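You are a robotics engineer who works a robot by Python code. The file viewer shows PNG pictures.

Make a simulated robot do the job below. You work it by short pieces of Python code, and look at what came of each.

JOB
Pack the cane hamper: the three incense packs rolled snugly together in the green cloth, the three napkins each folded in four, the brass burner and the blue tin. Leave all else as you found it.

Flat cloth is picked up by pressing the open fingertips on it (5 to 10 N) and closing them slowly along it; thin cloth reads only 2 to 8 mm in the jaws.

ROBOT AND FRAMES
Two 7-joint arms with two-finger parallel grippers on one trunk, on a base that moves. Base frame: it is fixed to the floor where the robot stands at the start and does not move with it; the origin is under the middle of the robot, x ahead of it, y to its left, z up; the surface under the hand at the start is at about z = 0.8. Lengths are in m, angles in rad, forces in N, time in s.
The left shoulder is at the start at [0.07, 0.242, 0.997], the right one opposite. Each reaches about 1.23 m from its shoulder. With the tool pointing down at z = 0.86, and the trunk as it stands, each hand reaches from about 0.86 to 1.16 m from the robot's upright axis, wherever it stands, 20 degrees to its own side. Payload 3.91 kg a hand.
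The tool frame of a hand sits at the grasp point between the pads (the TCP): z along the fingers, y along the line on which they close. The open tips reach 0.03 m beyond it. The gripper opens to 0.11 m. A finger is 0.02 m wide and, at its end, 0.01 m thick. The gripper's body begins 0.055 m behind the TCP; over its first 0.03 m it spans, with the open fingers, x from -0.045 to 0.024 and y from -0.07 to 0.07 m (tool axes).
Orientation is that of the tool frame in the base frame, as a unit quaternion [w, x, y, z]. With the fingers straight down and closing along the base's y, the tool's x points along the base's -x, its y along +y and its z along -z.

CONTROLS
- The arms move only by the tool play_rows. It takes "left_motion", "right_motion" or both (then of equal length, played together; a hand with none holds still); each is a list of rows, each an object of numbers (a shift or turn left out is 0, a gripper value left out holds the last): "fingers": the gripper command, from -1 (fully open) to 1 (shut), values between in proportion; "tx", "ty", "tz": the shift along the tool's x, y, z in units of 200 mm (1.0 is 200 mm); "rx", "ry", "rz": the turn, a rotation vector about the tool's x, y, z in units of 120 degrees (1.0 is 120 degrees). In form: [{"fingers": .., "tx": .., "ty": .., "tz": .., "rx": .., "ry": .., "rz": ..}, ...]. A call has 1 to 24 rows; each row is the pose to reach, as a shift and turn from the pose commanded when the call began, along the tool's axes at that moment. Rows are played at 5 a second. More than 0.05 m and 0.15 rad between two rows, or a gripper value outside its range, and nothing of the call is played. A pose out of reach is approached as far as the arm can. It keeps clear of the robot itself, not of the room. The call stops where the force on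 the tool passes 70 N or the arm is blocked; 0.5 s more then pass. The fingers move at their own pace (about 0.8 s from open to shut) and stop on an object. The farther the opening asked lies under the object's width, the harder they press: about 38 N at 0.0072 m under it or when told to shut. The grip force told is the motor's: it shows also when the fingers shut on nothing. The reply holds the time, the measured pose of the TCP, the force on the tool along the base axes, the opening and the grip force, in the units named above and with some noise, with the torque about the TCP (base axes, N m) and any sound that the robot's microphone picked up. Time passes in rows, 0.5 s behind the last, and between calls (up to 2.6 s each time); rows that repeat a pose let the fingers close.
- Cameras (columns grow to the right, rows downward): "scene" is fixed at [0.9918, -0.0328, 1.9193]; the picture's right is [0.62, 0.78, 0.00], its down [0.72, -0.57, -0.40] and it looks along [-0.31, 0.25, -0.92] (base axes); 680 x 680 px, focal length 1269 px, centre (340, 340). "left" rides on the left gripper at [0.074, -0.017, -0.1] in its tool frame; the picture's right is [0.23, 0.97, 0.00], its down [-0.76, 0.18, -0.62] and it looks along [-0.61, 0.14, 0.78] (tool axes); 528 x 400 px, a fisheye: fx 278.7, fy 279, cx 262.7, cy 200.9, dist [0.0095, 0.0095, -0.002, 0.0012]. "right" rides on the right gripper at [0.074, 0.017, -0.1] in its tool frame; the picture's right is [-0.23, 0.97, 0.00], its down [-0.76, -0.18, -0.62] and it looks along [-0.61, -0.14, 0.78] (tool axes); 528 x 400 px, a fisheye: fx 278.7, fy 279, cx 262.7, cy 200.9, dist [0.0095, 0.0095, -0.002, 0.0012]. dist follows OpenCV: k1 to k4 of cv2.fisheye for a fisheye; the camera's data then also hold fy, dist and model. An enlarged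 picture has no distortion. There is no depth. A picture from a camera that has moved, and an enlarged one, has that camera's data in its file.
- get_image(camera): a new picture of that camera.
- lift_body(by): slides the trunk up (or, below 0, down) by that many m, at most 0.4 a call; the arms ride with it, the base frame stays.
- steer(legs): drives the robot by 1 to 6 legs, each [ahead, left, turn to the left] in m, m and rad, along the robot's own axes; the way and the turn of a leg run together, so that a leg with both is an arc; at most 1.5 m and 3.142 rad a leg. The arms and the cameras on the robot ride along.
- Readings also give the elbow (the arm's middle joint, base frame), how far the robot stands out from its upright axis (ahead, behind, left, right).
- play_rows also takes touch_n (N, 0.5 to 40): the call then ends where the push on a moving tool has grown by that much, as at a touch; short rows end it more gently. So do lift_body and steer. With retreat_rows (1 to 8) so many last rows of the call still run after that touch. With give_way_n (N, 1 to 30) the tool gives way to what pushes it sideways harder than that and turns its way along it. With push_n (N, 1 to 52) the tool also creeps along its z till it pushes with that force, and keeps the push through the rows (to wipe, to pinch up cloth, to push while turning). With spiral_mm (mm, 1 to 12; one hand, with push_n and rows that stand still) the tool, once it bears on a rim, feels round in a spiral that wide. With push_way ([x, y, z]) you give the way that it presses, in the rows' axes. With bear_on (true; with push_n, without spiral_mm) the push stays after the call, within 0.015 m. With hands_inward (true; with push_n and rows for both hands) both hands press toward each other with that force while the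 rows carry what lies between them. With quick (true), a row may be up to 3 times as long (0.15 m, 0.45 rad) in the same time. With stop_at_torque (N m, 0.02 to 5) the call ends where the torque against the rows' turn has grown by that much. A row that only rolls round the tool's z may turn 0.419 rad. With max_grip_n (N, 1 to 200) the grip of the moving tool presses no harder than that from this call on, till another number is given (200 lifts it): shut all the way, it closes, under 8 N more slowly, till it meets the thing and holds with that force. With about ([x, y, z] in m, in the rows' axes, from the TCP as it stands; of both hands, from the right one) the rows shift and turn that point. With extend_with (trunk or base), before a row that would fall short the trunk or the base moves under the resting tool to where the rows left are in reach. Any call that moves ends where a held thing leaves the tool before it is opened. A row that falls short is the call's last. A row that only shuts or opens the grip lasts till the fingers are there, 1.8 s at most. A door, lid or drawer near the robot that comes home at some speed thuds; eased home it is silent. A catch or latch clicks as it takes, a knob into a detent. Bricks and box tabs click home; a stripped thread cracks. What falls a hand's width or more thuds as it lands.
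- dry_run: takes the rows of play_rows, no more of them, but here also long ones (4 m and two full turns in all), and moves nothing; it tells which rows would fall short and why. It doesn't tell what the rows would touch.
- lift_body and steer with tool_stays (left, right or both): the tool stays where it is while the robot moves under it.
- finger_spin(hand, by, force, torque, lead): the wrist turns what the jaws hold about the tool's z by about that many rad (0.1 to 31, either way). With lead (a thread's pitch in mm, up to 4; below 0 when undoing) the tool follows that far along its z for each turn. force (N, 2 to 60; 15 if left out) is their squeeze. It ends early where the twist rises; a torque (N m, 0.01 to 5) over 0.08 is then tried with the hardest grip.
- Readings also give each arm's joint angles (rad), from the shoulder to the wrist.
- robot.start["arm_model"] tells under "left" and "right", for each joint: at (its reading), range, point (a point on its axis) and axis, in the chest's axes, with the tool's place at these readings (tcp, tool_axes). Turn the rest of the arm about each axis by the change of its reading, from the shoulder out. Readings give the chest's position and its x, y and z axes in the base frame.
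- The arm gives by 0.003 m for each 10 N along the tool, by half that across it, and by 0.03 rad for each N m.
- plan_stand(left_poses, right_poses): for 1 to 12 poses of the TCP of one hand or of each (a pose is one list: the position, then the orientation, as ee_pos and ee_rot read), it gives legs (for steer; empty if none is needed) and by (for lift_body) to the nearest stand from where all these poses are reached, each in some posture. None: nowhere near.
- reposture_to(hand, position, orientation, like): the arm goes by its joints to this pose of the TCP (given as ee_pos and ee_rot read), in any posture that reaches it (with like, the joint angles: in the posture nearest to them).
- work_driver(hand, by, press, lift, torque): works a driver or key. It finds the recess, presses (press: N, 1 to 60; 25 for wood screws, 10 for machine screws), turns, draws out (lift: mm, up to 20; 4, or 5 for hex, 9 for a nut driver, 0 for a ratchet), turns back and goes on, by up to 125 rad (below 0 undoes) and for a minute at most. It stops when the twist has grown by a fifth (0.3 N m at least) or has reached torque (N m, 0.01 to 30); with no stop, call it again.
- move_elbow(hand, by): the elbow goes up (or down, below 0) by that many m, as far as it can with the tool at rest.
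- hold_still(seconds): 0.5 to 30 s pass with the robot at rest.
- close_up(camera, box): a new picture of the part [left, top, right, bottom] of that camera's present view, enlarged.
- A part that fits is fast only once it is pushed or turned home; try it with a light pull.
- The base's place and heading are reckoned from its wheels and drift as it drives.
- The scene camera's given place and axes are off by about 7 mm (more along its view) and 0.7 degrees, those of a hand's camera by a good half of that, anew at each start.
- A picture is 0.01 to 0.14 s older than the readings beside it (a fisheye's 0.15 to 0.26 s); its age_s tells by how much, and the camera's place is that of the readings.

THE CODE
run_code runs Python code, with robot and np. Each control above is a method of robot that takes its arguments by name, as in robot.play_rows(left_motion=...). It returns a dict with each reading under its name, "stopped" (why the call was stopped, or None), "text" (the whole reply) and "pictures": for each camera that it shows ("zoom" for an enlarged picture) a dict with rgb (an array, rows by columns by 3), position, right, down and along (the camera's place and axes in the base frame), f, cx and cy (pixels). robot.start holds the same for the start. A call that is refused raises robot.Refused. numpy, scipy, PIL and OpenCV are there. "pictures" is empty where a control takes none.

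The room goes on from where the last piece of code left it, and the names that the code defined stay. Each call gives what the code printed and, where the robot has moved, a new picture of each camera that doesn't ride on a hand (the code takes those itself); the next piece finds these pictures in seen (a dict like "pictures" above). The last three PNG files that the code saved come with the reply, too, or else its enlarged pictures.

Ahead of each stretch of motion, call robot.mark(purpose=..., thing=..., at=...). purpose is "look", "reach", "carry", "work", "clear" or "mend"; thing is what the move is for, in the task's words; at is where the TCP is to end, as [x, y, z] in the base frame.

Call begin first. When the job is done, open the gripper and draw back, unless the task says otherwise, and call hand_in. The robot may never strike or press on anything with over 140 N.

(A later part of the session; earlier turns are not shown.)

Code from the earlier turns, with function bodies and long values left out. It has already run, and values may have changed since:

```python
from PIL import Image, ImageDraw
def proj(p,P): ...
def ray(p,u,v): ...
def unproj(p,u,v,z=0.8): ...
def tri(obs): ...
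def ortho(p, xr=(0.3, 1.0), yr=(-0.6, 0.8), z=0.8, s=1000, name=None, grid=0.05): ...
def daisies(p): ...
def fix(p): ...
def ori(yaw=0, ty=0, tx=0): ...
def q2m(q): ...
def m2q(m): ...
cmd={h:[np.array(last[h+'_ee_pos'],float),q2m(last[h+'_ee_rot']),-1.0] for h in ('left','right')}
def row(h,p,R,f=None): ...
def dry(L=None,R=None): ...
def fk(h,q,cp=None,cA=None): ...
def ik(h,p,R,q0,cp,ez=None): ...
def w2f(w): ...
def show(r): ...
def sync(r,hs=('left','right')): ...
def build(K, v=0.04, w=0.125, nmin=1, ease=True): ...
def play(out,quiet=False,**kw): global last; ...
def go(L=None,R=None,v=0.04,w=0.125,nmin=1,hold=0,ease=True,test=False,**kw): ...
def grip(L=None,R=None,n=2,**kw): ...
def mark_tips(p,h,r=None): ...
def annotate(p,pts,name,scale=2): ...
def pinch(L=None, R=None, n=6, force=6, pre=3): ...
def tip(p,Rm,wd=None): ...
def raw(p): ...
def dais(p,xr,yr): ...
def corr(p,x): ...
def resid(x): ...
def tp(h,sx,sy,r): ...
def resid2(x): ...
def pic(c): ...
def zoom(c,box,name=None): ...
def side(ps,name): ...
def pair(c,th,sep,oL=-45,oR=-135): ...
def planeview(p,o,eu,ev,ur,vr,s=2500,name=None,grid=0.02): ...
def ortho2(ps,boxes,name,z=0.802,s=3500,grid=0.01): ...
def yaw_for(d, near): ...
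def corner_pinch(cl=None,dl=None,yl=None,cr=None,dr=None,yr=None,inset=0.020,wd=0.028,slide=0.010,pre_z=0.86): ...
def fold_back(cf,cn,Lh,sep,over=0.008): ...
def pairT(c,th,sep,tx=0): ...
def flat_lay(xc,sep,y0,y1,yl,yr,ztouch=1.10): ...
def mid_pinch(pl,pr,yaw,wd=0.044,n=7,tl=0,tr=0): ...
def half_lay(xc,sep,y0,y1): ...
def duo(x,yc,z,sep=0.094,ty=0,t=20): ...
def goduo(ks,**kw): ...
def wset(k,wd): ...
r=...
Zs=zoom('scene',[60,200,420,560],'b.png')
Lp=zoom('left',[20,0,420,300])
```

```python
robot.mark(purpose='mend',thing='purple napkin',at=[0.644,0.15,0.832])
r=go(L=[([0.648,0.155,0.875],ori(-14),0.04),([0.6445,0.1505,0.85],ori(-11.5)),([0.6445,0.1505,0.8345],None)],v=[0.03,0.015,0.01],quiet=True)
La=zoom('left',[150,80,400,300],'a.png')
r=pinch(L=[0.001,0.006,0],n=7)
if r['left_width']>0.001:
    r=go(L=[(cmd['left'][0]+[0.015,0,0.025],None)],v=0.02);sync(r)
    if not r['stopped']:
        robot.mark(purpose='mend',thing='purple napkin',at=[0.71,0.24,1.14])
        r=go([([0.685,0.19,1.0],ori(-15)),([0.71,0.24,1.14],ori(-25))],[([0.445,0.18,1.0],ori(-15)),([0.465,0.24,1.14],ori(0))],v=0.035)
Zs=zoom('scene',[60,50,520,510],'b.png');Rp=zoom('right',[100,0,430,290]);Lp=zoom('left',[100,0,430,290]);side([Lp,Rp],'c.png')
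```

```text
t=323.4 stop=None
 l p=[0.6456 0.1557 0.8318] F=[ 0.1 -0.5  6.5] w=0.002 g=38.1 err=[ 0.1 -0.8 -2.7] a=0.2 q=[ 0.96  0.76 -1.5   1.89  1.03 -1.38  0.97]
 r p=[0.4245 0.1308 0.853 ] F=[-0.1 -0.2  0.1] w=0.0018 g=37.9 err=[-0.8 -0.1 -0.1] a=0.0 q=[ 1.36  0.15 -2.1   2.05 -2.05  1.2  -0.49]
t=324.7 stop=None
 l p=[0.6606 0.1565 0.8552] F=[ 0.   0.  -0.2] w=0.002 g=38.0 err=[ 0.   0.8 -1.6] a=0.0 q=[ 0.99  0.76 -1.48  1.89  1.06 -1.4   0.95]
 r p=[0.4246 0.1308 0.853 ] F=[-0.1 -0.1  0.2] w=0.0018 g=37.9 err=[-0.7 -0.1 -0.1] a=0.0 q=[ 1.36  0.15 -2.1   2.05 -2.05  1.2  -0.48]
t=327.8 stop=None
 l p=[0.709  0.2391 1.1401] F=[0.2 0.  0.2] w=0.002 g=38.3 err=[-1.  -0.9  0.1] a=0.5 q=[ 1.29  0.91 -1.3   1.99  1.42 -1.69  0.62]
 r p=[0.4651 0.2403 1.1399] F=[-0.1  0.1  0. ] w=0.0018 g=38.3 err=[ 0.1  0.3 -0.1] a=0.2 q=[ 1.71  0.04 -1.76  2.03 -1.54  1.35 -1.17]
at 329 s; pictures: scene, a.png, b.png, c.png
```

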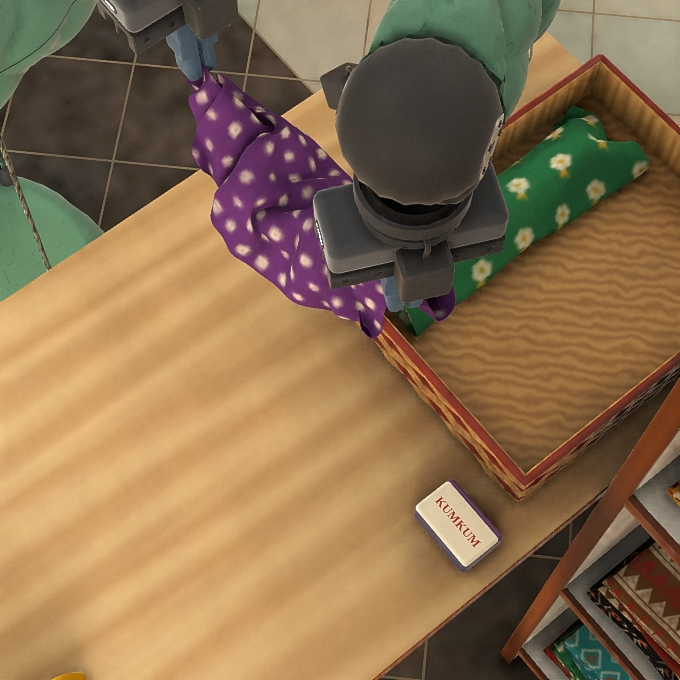

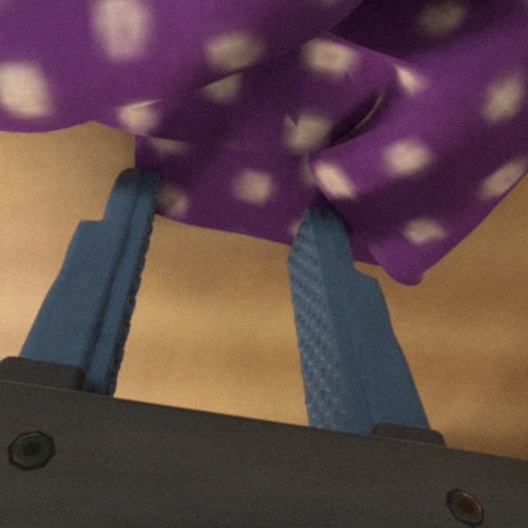

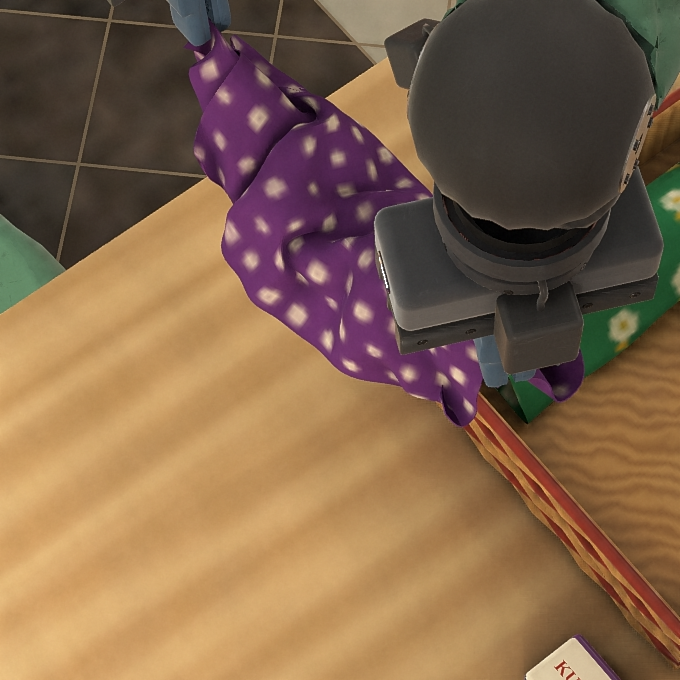

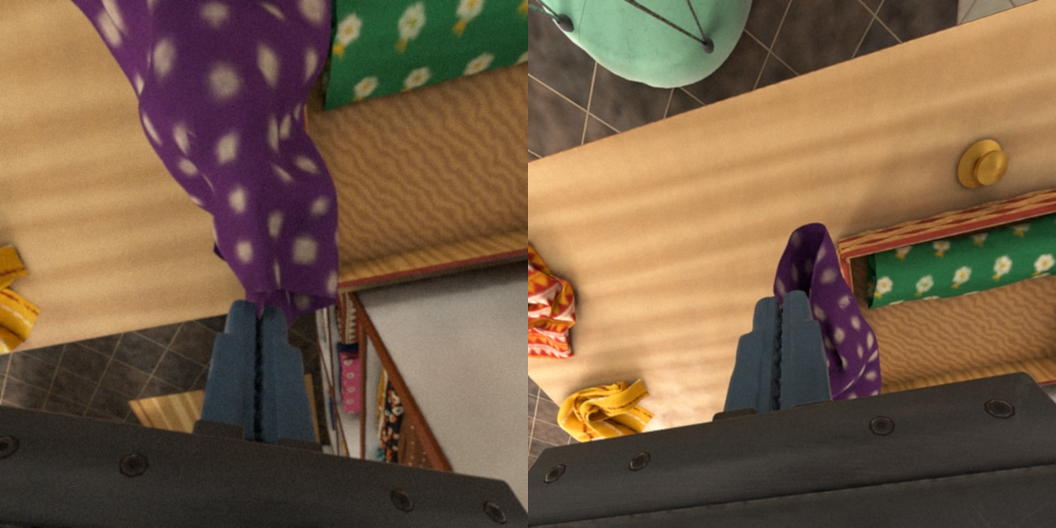

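```python
robot.mark(purpose='mend',thing='purple napkin',at=[0.57,0.05,1.26])
KL=[([0.69,0.22,1.11],ori(-55,0,-25)),([0.63,0.19,1.07],ori(-90,0,-55))]
KR=[([0.52,0.13,1.20],ori(-10)),([0.57,0.05,1.26],ori(-20))]
go(KL,KR,test=True)
r=go(KL,KR,v=0.035)
La=pic('left');Sa=pic('scene')
Image.fromarray(La['rgb']).resize((1056,800),Image.LANCZOS).save('a.png')
```

```text
13 rows: every row is in reach
t=333.8 stop=None
 l p=[0.629  0.1886 1.0698] F=[-1.  -3.1  0.1] w=0.002 g=37.9 err=[-1.  -1.4 -0.2] a=0.3 q=[ 0.82  1.1  -1.07  2.09  1.92 -0.86 -0.95]
 r p=[0.5688 0.0503 1.2602] F=[ 0.   0.9 -1.3] w=0.0018 g=37.4 err=[-1.2  0.3  0.2] a=0.3 q=[ 1.86  0.46 -1.7   2.13 -1.36  1.44 -1.16]
at 335 s; pictures: scene, a.png
```

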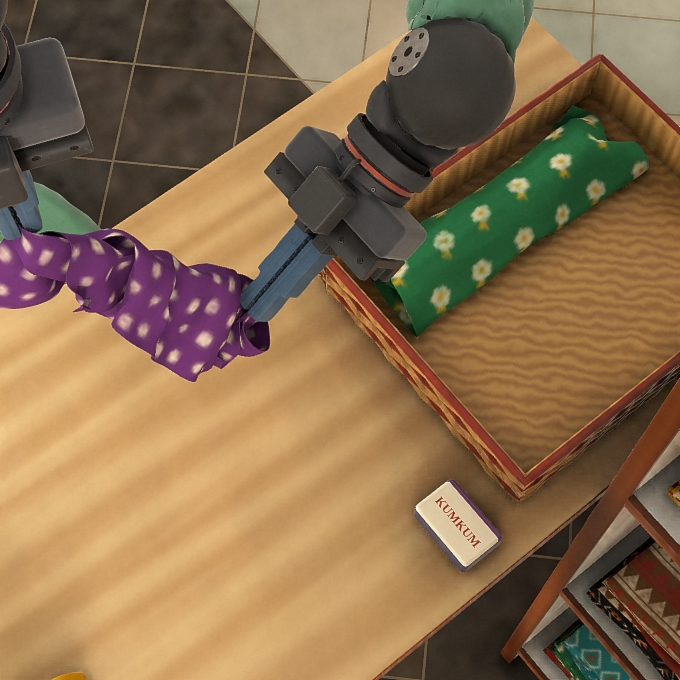

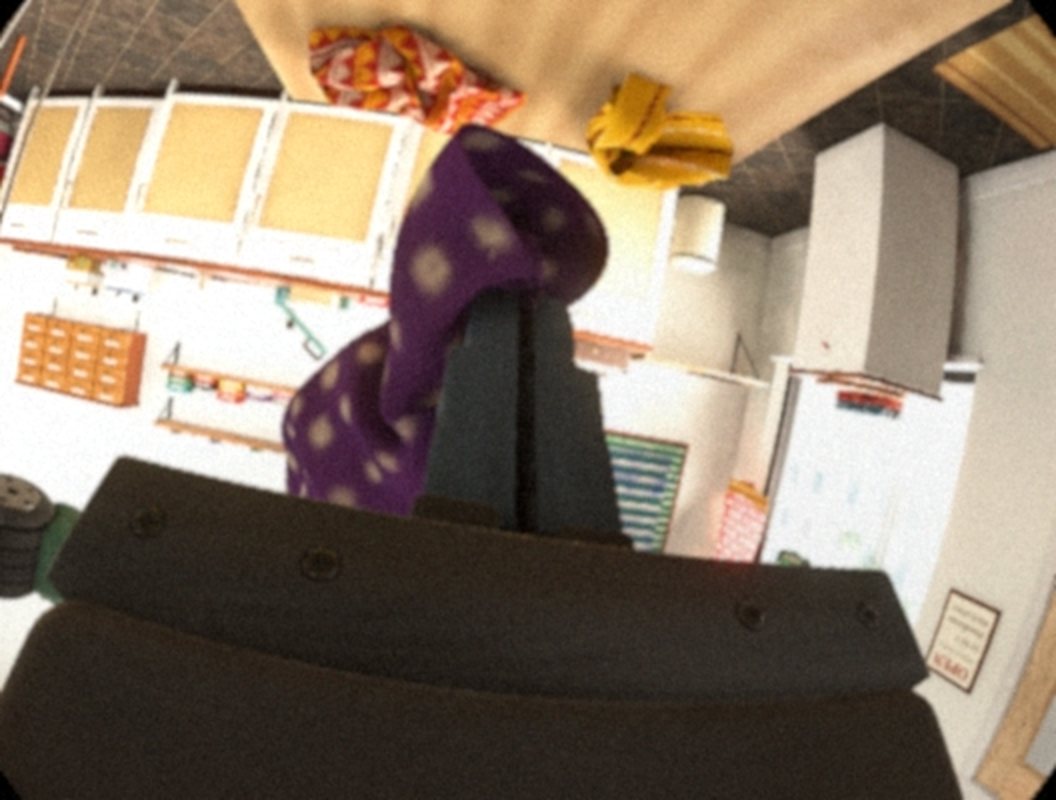

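```python
r=grip(L=0.04,n=3)
r=robot.hold_still(seconds=1.5);last=r
La=pic('left');Sa=zoom('scene',[0,160,360,520],'b.png')
Image.fromarray(La['rgb'][::-1,::-1]).resize((1056,800),Image.LANCZOS).save('a.png')
```

```text
t=335.7 stop=None
 l p=[0.6299 0.1884 1.069 ] F=[-0.7 -2.  -1. ] w=0.04 g=0.0 err=[-0.1 -1.6 -1. ] a=0.2 q=[ 0.82  1.1  -1.07  2.08  1.93 -0.87 -0.96]
 r p=[0.5688 0.0501 1.2605] F=[-0.4 -0.1 -0.3] w=0.0018 g=38.5 err=[-1.2  0.1  0.5] a=0.3 q=[ 1.86  0.46 -1.7   2.13 -1.36  1.44 -1.16]
at 339 s; pictures: scene, b.png, a.png
```

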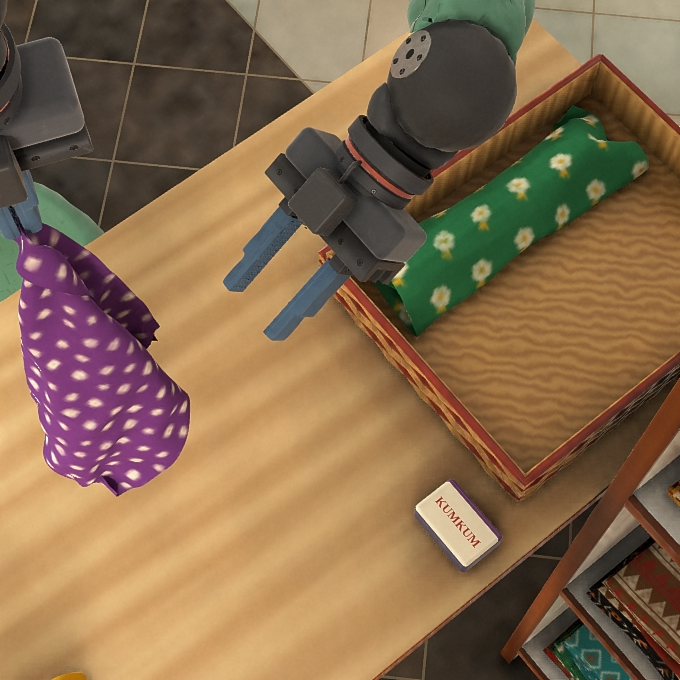

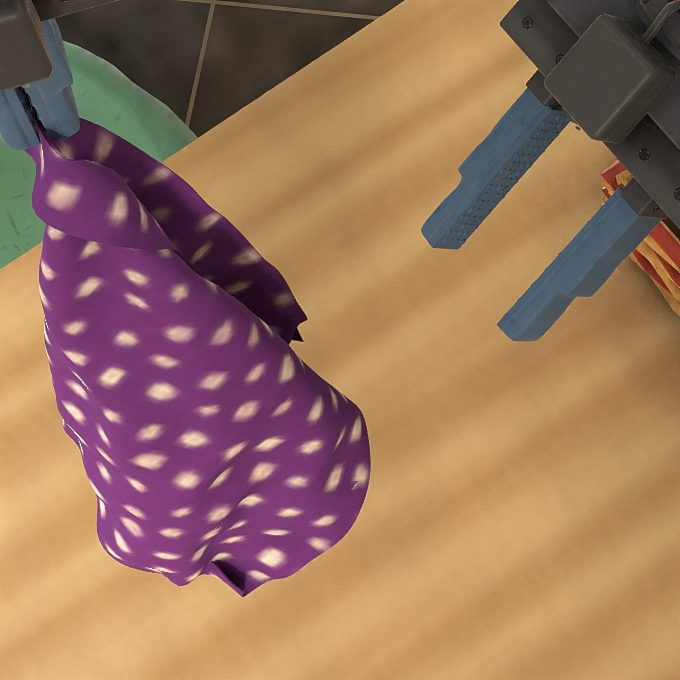

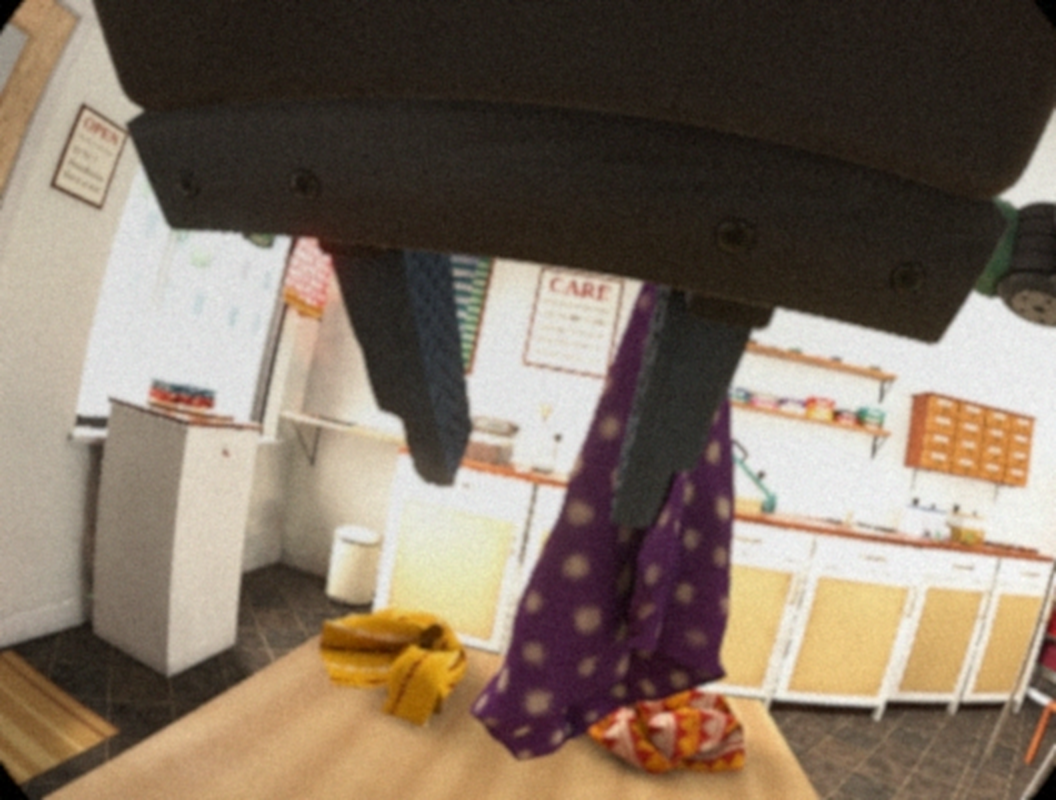

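```python
La=zoom('left',[140,0,320,200]);Image.fromarray(La['rgb'][::-1,::-1]).resize((1056,1056),Image.LANCZOS).save('a.png')
Sa=zoom('scene',[0,270,240,510],'b.png')
Ra=pic('right');Image.fromarray(Ra['rgb']).resize((1056,800),Image.LANCZOS).save('c.png')
```

```text
at 342 s; pictures: a.png, b.png, c.png
```

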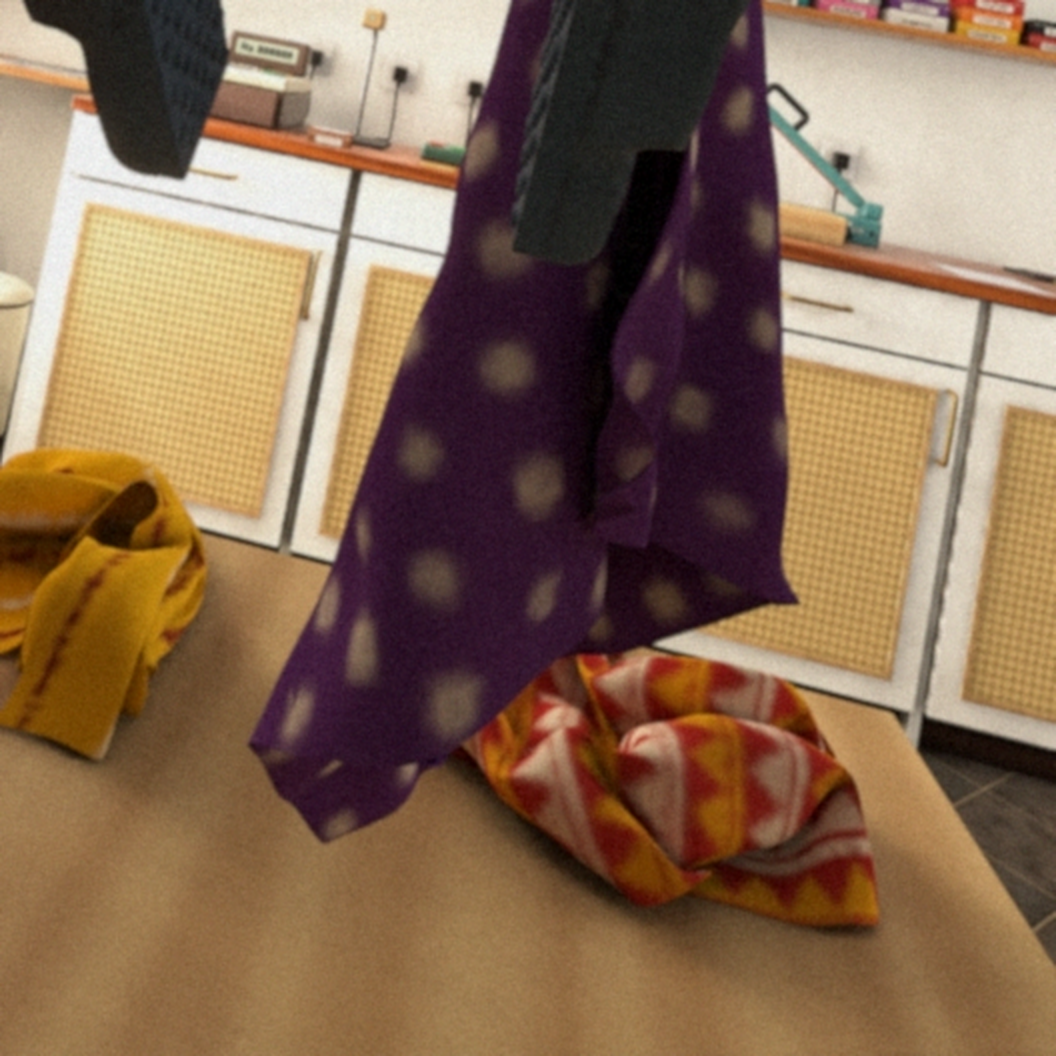

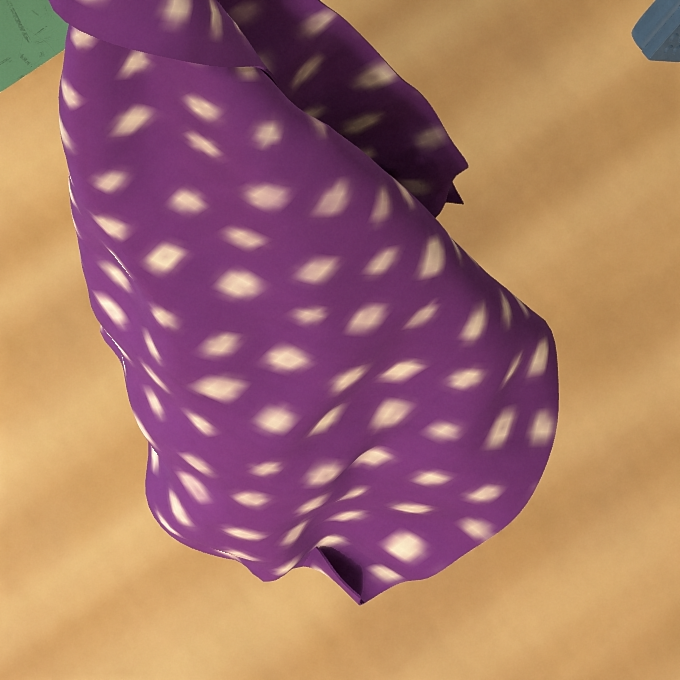

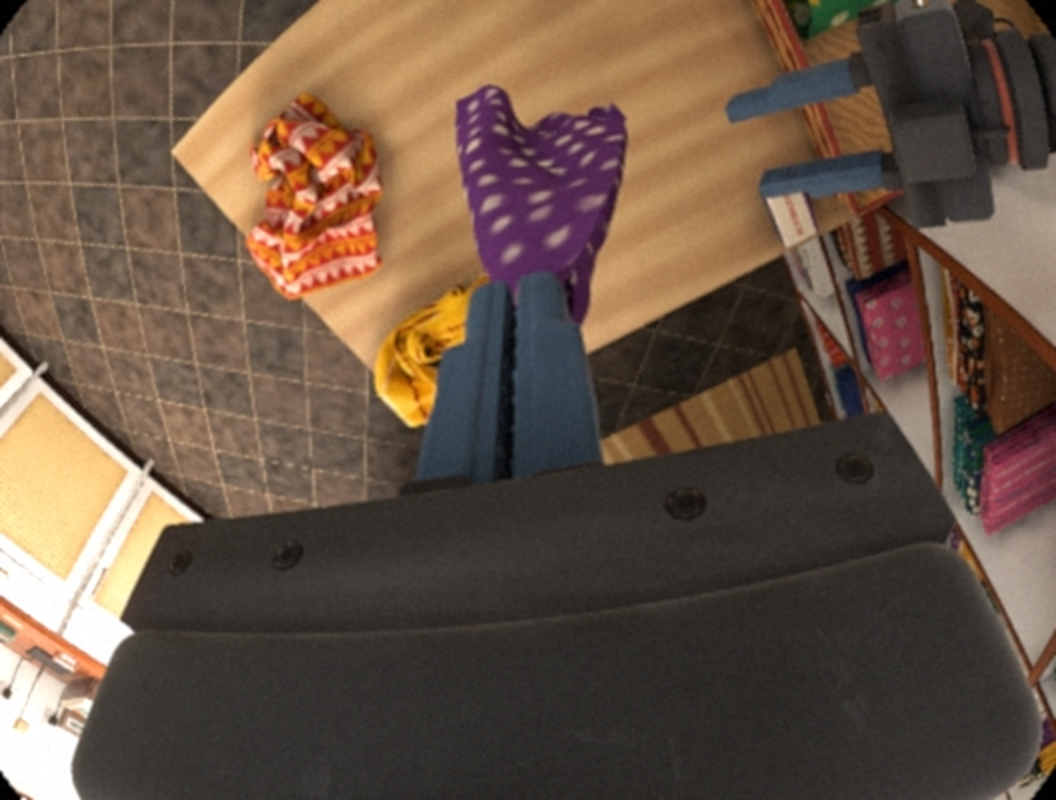

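```python
La=zoom('left',[170,30,290,150]);Sa=zoom('scene',[90,270,205,385],'b.png');Ra=zoom('right',[240,20,350,130],'c.png')
Image.fromarray(La['rgb'][::-1,::-1]).save('a.png')
print(robot.get_image(camera='left')['text'][:200])
```

```text
taken
at 342 s; pictures: b.png, c.png, a.png
```

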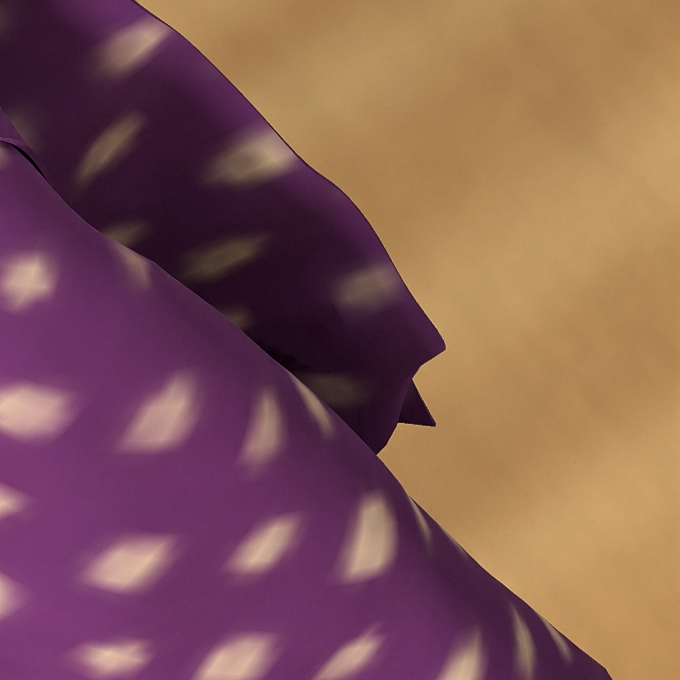

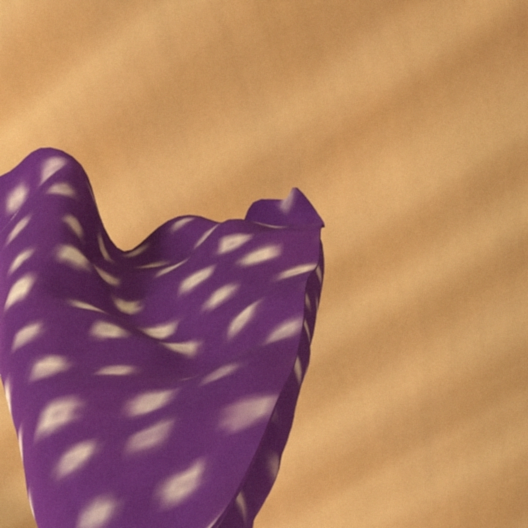

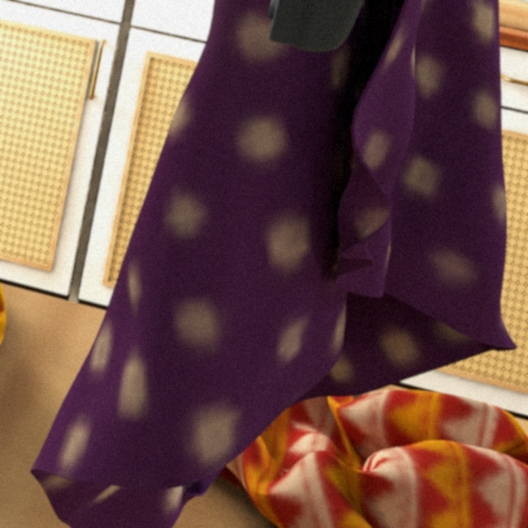

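```python
print(cmd)
print(tri([(Sa,445,349),(Ra,324,227),(La,528-333,528-273)]))
print(tri([(Sa,436,425),(Ra,294,188),(La,528-383,528-296)]))
```

```text
{'left': [array([0.63, 0.19, 1.07]), array([[ 0.    ,  1.    , -0.    ],
       [ 0.5736, -0.    , -0.8192],
       [-0.8192,  0.    , -0.5736]]), 0.2727272727272727], 'right': [array([0.57, 0.05, 1.26]), array([[-0.9397,  0.342 ,  0.    ],
       [ 0.342 ,  0.9397,  0.    ],
       [ 0.    ,  0.    , -1.    ]]), 1.0]}
(array([0.5872, 0.1119, 1.0008]), [0.007469752179751999, 0.007898135474203845, 0.005037963557988307])
(array([0.5801, 0.1074, 0.9914]), [0.0034183474046560972, 0.0024930699747529772, 0.004787732126010342])
at 342 s; pictures: none, as the robot has not moved
```

```python
S=pic('scene');Lp=pic('left');Rp=pic('right')
X=np.array([0.58,0.107,0.99])
def around(c,p,X,half):
    u,v=proj(p,X); 
    H,W=p['rgb'].shape[:2]
    u=np.clip(u,half,W-half);v=np.clip(v,half,H-half)
    return zoom(c,[u-half,v-half,u+half,v+half])
Sa=around('scene',S,X,70);La=around('left',Lp,X,90);Ra=around('right',Rp,X,60)
Image.fromarray(np.hstack([np.array(Image.fromarray(Lp['rgb'][::-1,::-1])),Rp['rgb']])).save('a.png')
side([Sa,Ra],'b.png')
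Image.fromarray(La['rgb'][::-1,::-1]).save('c.png')
print(Sa['rgb'].shape,Ra['rgb'].shape,La['rgb'].shape,proj(Sa,X),proj(Ra,X),proj(La,X))
```

```text
(680, 680, 3) (528, 528, 3) (528, 528, 3) [341.2527 341.9383] [243.744  269.7358] [303.8484 285.057 ]
at 342 s; pictures: a.png, b.png, c.png
```

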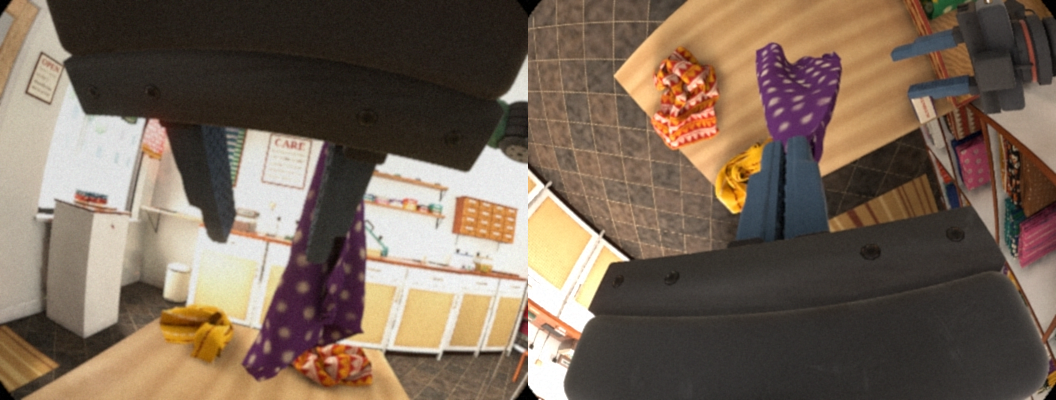

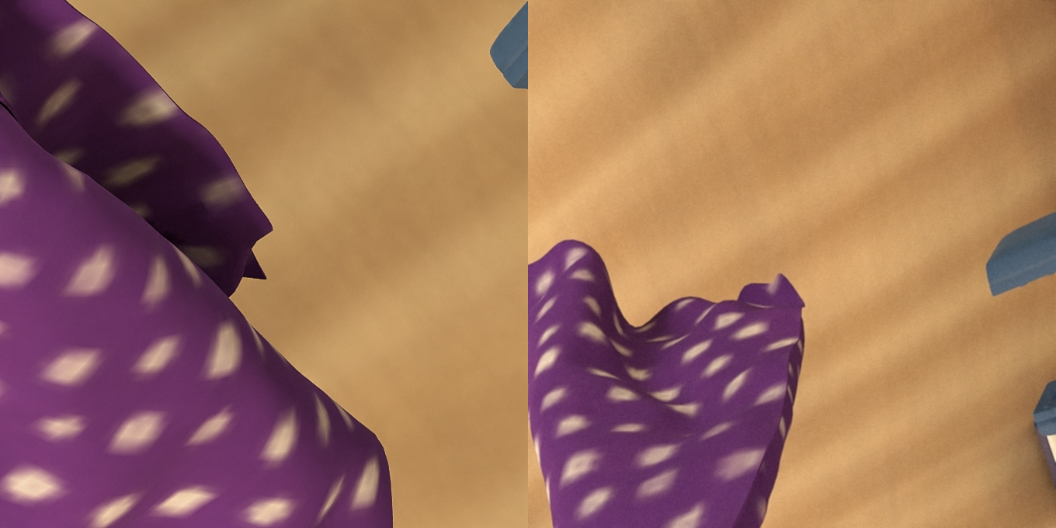

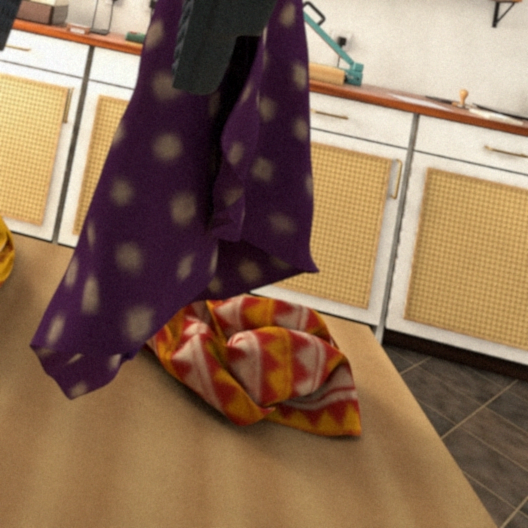

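```python
k=680/528
print(tri([(Sa,272*k,229*k),(Ra,275,307),(La,528-218,528-236)]))
print(tri([(Sa,265*k,278*k),(Ra,252,274),(La,528-240,528-239)]))
X=np.array([0.583,0.10,1.02])
Sb=around('scene',S,X,55);Lb=around('left',Lp,X,45);Rb=around('right',Rp,X,40)
im=Lb['rgb'][::-1,::-1].astype(float); im=(255*(im/255)**0.55).astype(np.uint8)
Image.fromarray(im).resize((900,900)).save('c.png')
Image.fromarray(Rb['rgb']).resize((900,900)).save('b.png')
Image.fromarray(S['rgb']).resize((1000,1000)).save('a.png')
```

```text
(array([0.5859, 0.1121, 0.9991]), [0.00724483863610277, 0.00937669718942323, 0.005882463380512615])
(array([0.5802, 0.1074, 0.992 ]), [0.003498809531507845, 0.0027567249804698545, 0.004774082639952152])
at 342 s; pictures: c.png, b.png, a.png
```

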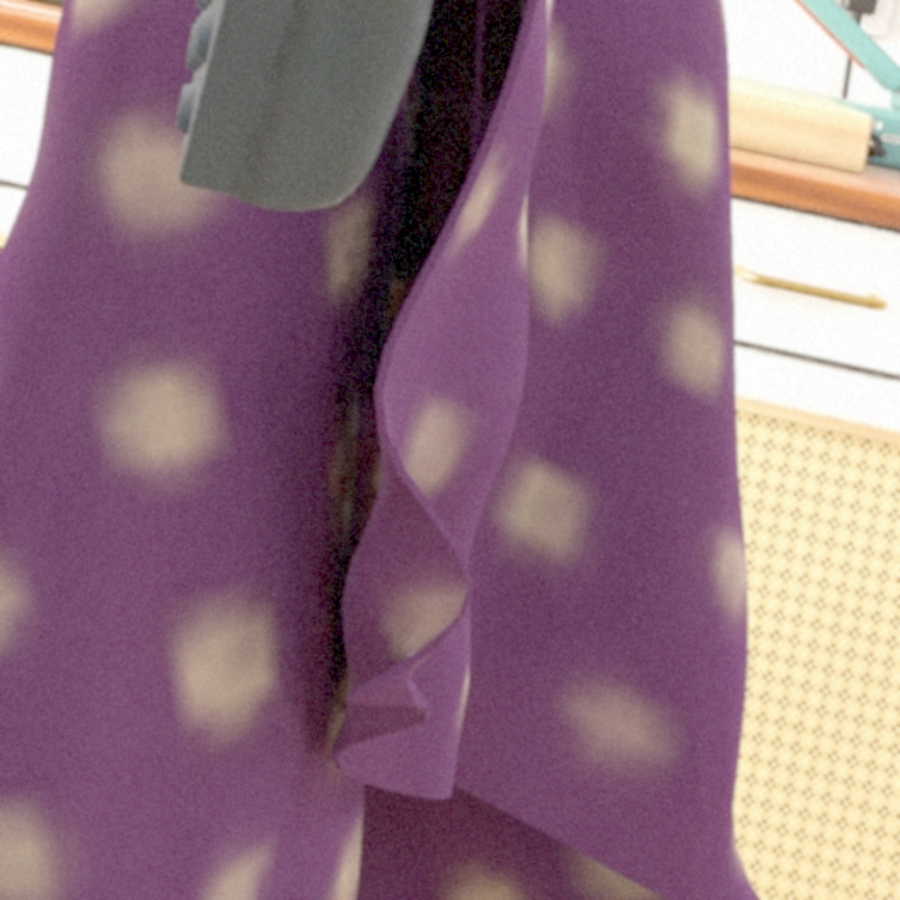

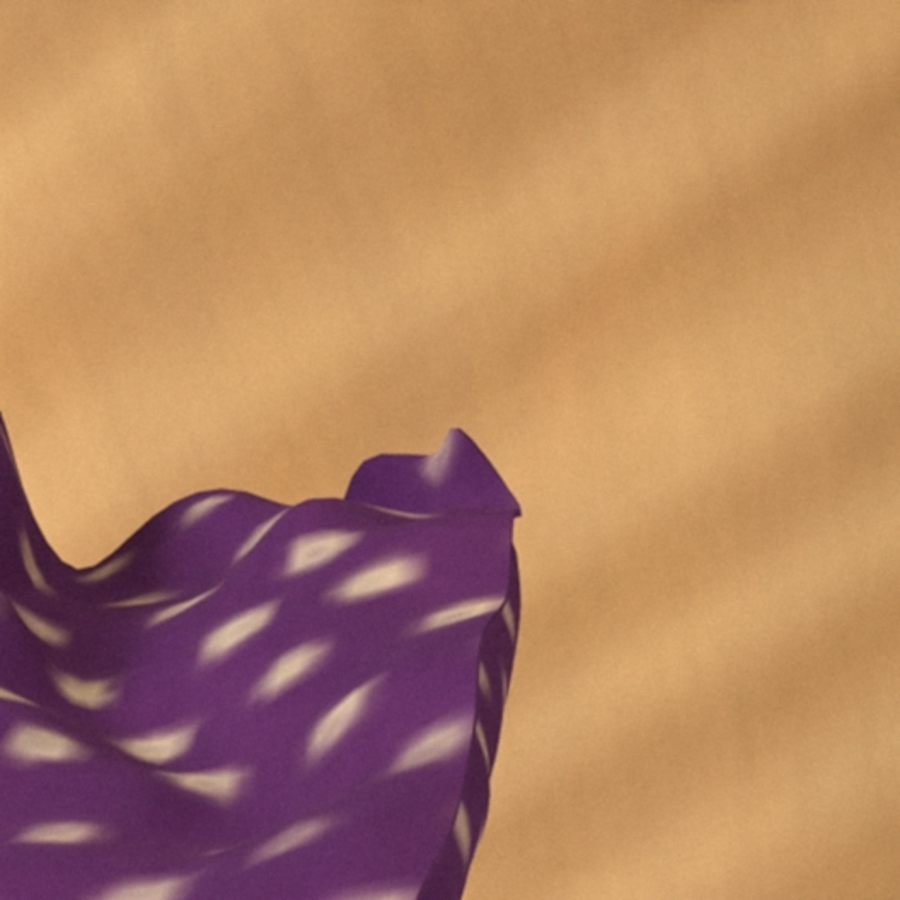

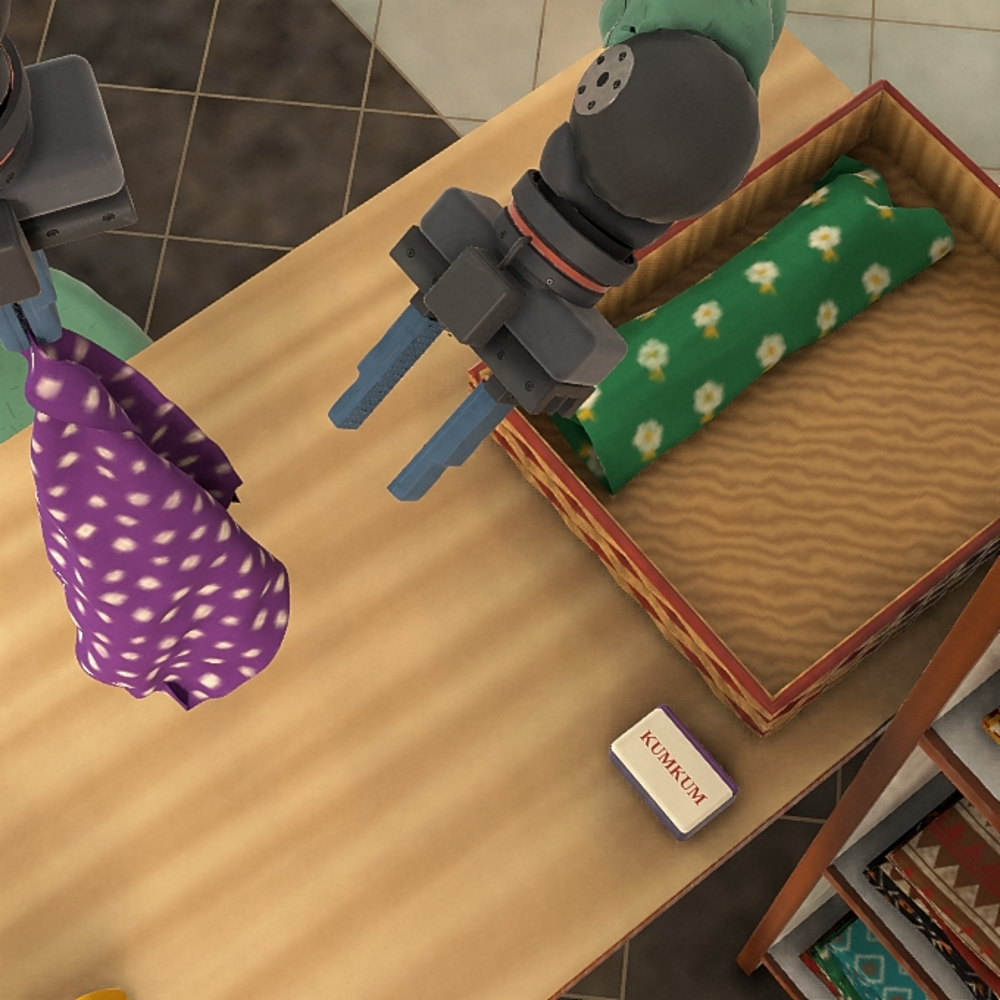

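```python
f=528/900
def Lf(u,v): return (Lb,528-u*f,528-v*f)
for nm,s,r,l in [('A',(Sa,272*k,229*k),(Rb,520*f,516*f),Lf(425,712)),('A2',(Sa,272*k,229*k),(Rb,520*f,516*f),Lf(468,580)),('B',(Sa,265*k,278*k),(Rb,457*f,428*f),Lf(452,797)),('B2',(Sa,265*k,278*k),(Rb,520*f,516*f),Lf(425,712))]:
    print(nm,tri([s,r,l]),'\n  sl',tri([s,l]),'\n  rl',tri([r,l]),'\n  sr',tri([s,r]))
print(unproj(S,197,394,0.95),unproj(S,197,394,0.9))
for p in [(425,712),(468,580),(380,385),(548,50),(452,797)]:
    q=Lf(*p);d=ray(*q);o=Lb['position'];t=(0.11-o[1])/d[1];print(p,o+t*d)
```

```text
A (array([0.5849, 0.1119, 1.0039]), [0.004539927992661399, 0.00945606858037884, 0.006725502792887412]) 
  sl (array([0.5788, 0.1114, 0.9994]), [0.0004974519628520019, 0.0004974519628520686]) 
  rl (array([0.5873, 0.1132, 1.0021]), [0.007764756545541914, 0.007764756545541987]) 
  sr (array([0.5894, 0.1088, 1.0243]), [0.0013833677855865725, 0.0013833677855865799])
A2 (array([0.5847, 0.1109, 1.0123]), [0.001758841034259984, 0.007589759504540726, 0.007107482346366371]) 
  sl (array([0.5798, 0.1102, 1.0089]), [0.0023774854137772646, 0.002377485413777173]) 
  rl (array([0.5853, 0.1125, 1.0125]), [0.007254333333387988, 0.007254333333387847]) 
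  sr (array([0.5894, 0.1088, 1.0243]), [0.0013833677855865725, 0.0013833677855865799])
B (array([0.58  , 0.1076, 0.9914]), [0.00346972763960706, 0.002866013125075585, 0.004762753771709048]) 
  sl (array([0.5783, 0.1058, 0.9899]), [0.00366964444463817, 0.003669644444637916]) 
  rl (array([0.5789, 0.1099, 0.9937]), [0.003181947198465795, 0.0031819471984657565]) 
  sr (array([0.5825, 0.1073, 0.9898]), [0.0019346154674630411, 0.0019346154674630164])
B2 (array([0.5869, 0.1086, 1.0005]), [0.004743547579438957, 0.008764794867705775, 0.008154894493206362]) 
  sl (array([0.5811, 0.1048, 0.9958]), [0.0033766122504430263, 0.0033766122504430346]) 
  rl (array([0.5873, 0.1132, 1.0021]), [0.007764756545541914, 0.007764756545541987]) 
  sr (array([0.592 , 0.1065, 1.0114]), [0.004389278409333826, 0.004389278409333802])
[0.6192 0.1065 0.95  ] [0.6004 0.1139 0.9   ]
(425, 712) [0.579  0.11   0.9988]
(468, 580) [0.5776 0.11   1.0098]
(380, 385) [0.5872 0.11   1.0233]
(548, 50) [0.579  0.11   1.0526]
(452, 797) [0.5757 0.11   0.9928]
at 342 s; pictures: none, as the robot has not moved
```

```python
THING='purple napkin'
Rl=ori(-90,0,-55)
tgt=tip([0.579,0.090,1.006],Rl)[0]
robot.mark(purpose='reach',thing=THING,at=list(tgt))
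r=go(L=[(tgt-0.034*Rl[:,2],Rl,0.028)],v=0.025)
S=pic('scene');Lp=pic('left');Rp=pic('right')
X=np.array([0.58,0.11,1.01])
Sb=around('scene',S,X,55);Lb=around('left',Lp,X,90);Rb=around('right',Rp,X,60)
im=Lb['rgb'][::-1,::-1].astype(float); im=(255*(im/255)**0.6).astype(np.uint8)
Image.fromarray(im).resize((800,800)).save('c.png')
side([Sb,Rb],'b.png')
```

```text
t=343.7 stop=None
 l p=[0.5787 0.1411 1.0414] F=[-0.9 -2.  -1.3] w=0.0272 g=0.1 err=[-0.3 -1.3 -1.3] a=0.3 q=[ 0.77  1.08 -1.12  2.18  1.77 -0.78 -0.83]
 r p=[0.5689 0.0503 1.2604] F=[-0.2  0.  -0.3] w=0.0018 g=37.9 err=[-1.1  0.3  0.4] a=0.3 q=[ 1.86  0.46 -1.7   2.13 -1.36  1.44 -1.16]
at 344 s; pictures: scene, c.png, b.png
```

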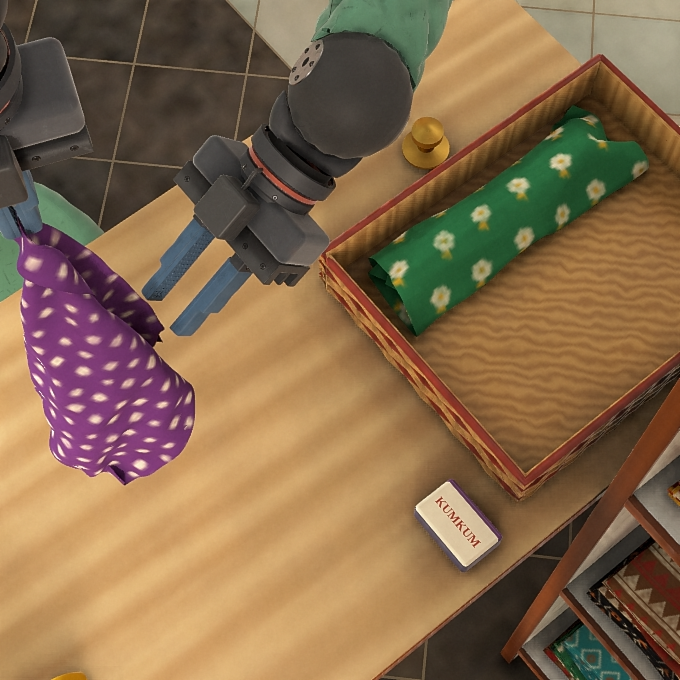

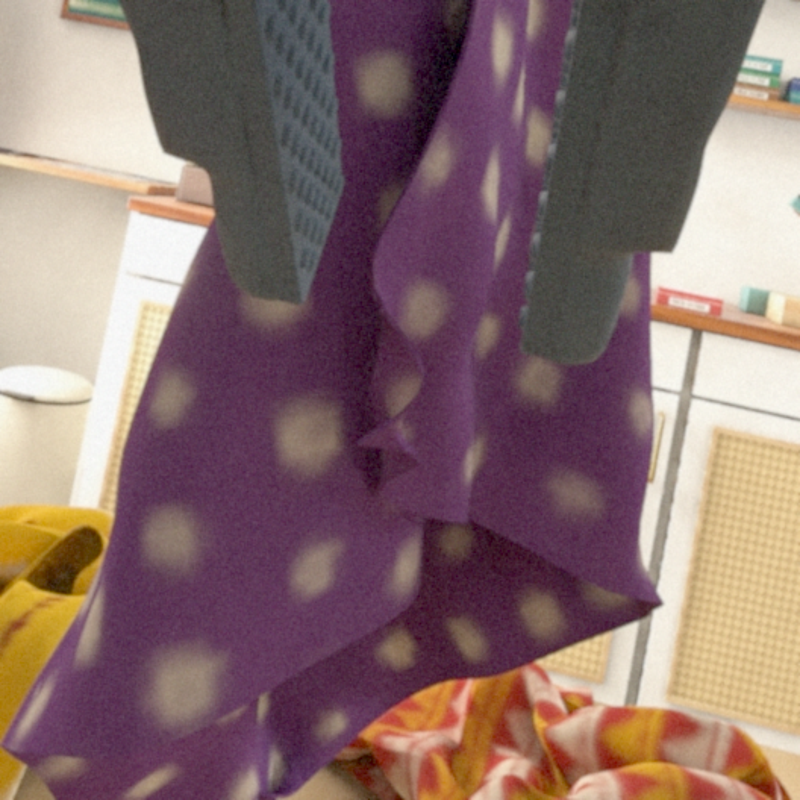

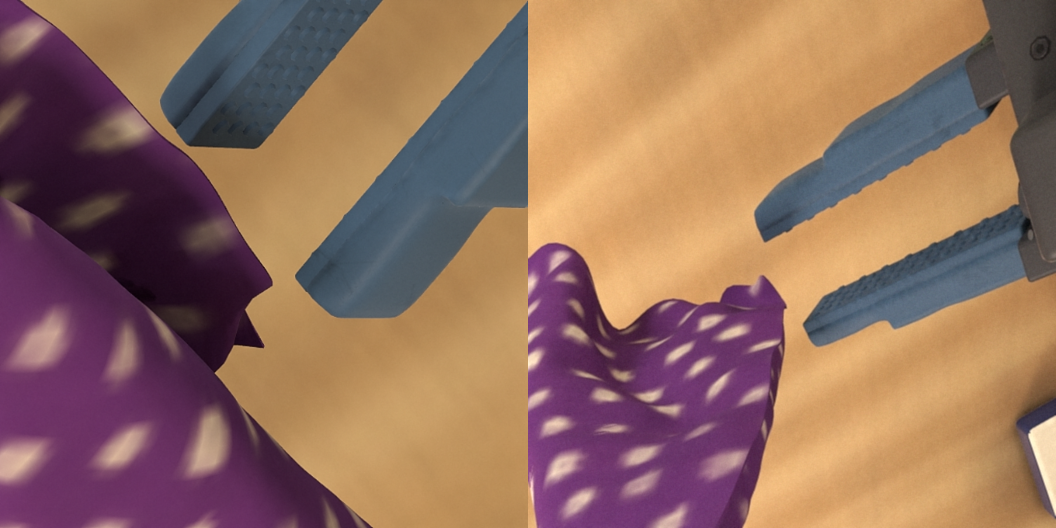

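```python
r=go(L=[(tgt+[0.002,0.001,0.0],Rl,0.026)],v=0.015,quiet=True)
r=grip(L=0.0,n=3)
S=pic('scene');Lp=pic('left');Rp=pic('right')
X=np.array([0.58,0.10,1.01])
Sb=around('scene',S,X,55);Lb=around('left',Lp,X,90);Rb=around('right',Rp,X,60)
im=Lb['rgb'][::-1,::-1].astype(float); im=(255*(im/255)**0.6).astype(np.uint8)
Image.fromarray(im).resize((800,800)).save('c.png')
side([Sb,Rb],'b.png')
```

```text
t=346.0 stop=None
 l p=[0.5805 0.1143 1.0221] F=[-0.9 -2.  -1.2] w=0.0018 g=37.5 err=[-0.5 -1.3 -1.1] a=0.2 q=[ 0.78  1.02 -1.16  2.16  1.7  -0.75 -0.79]
 r p=[0.5688 0.0501 1.2605] F=[-0.3  0.1 -0.2] w=0.0018 g=38.0 err=[-1.2  0.1  0.5] a=0.3 q=[ 1.86  0.46 -1.7   2.13 -1.36  1.44 -1.15]
at 348 s; pictures: scene, c.png, b.png
```

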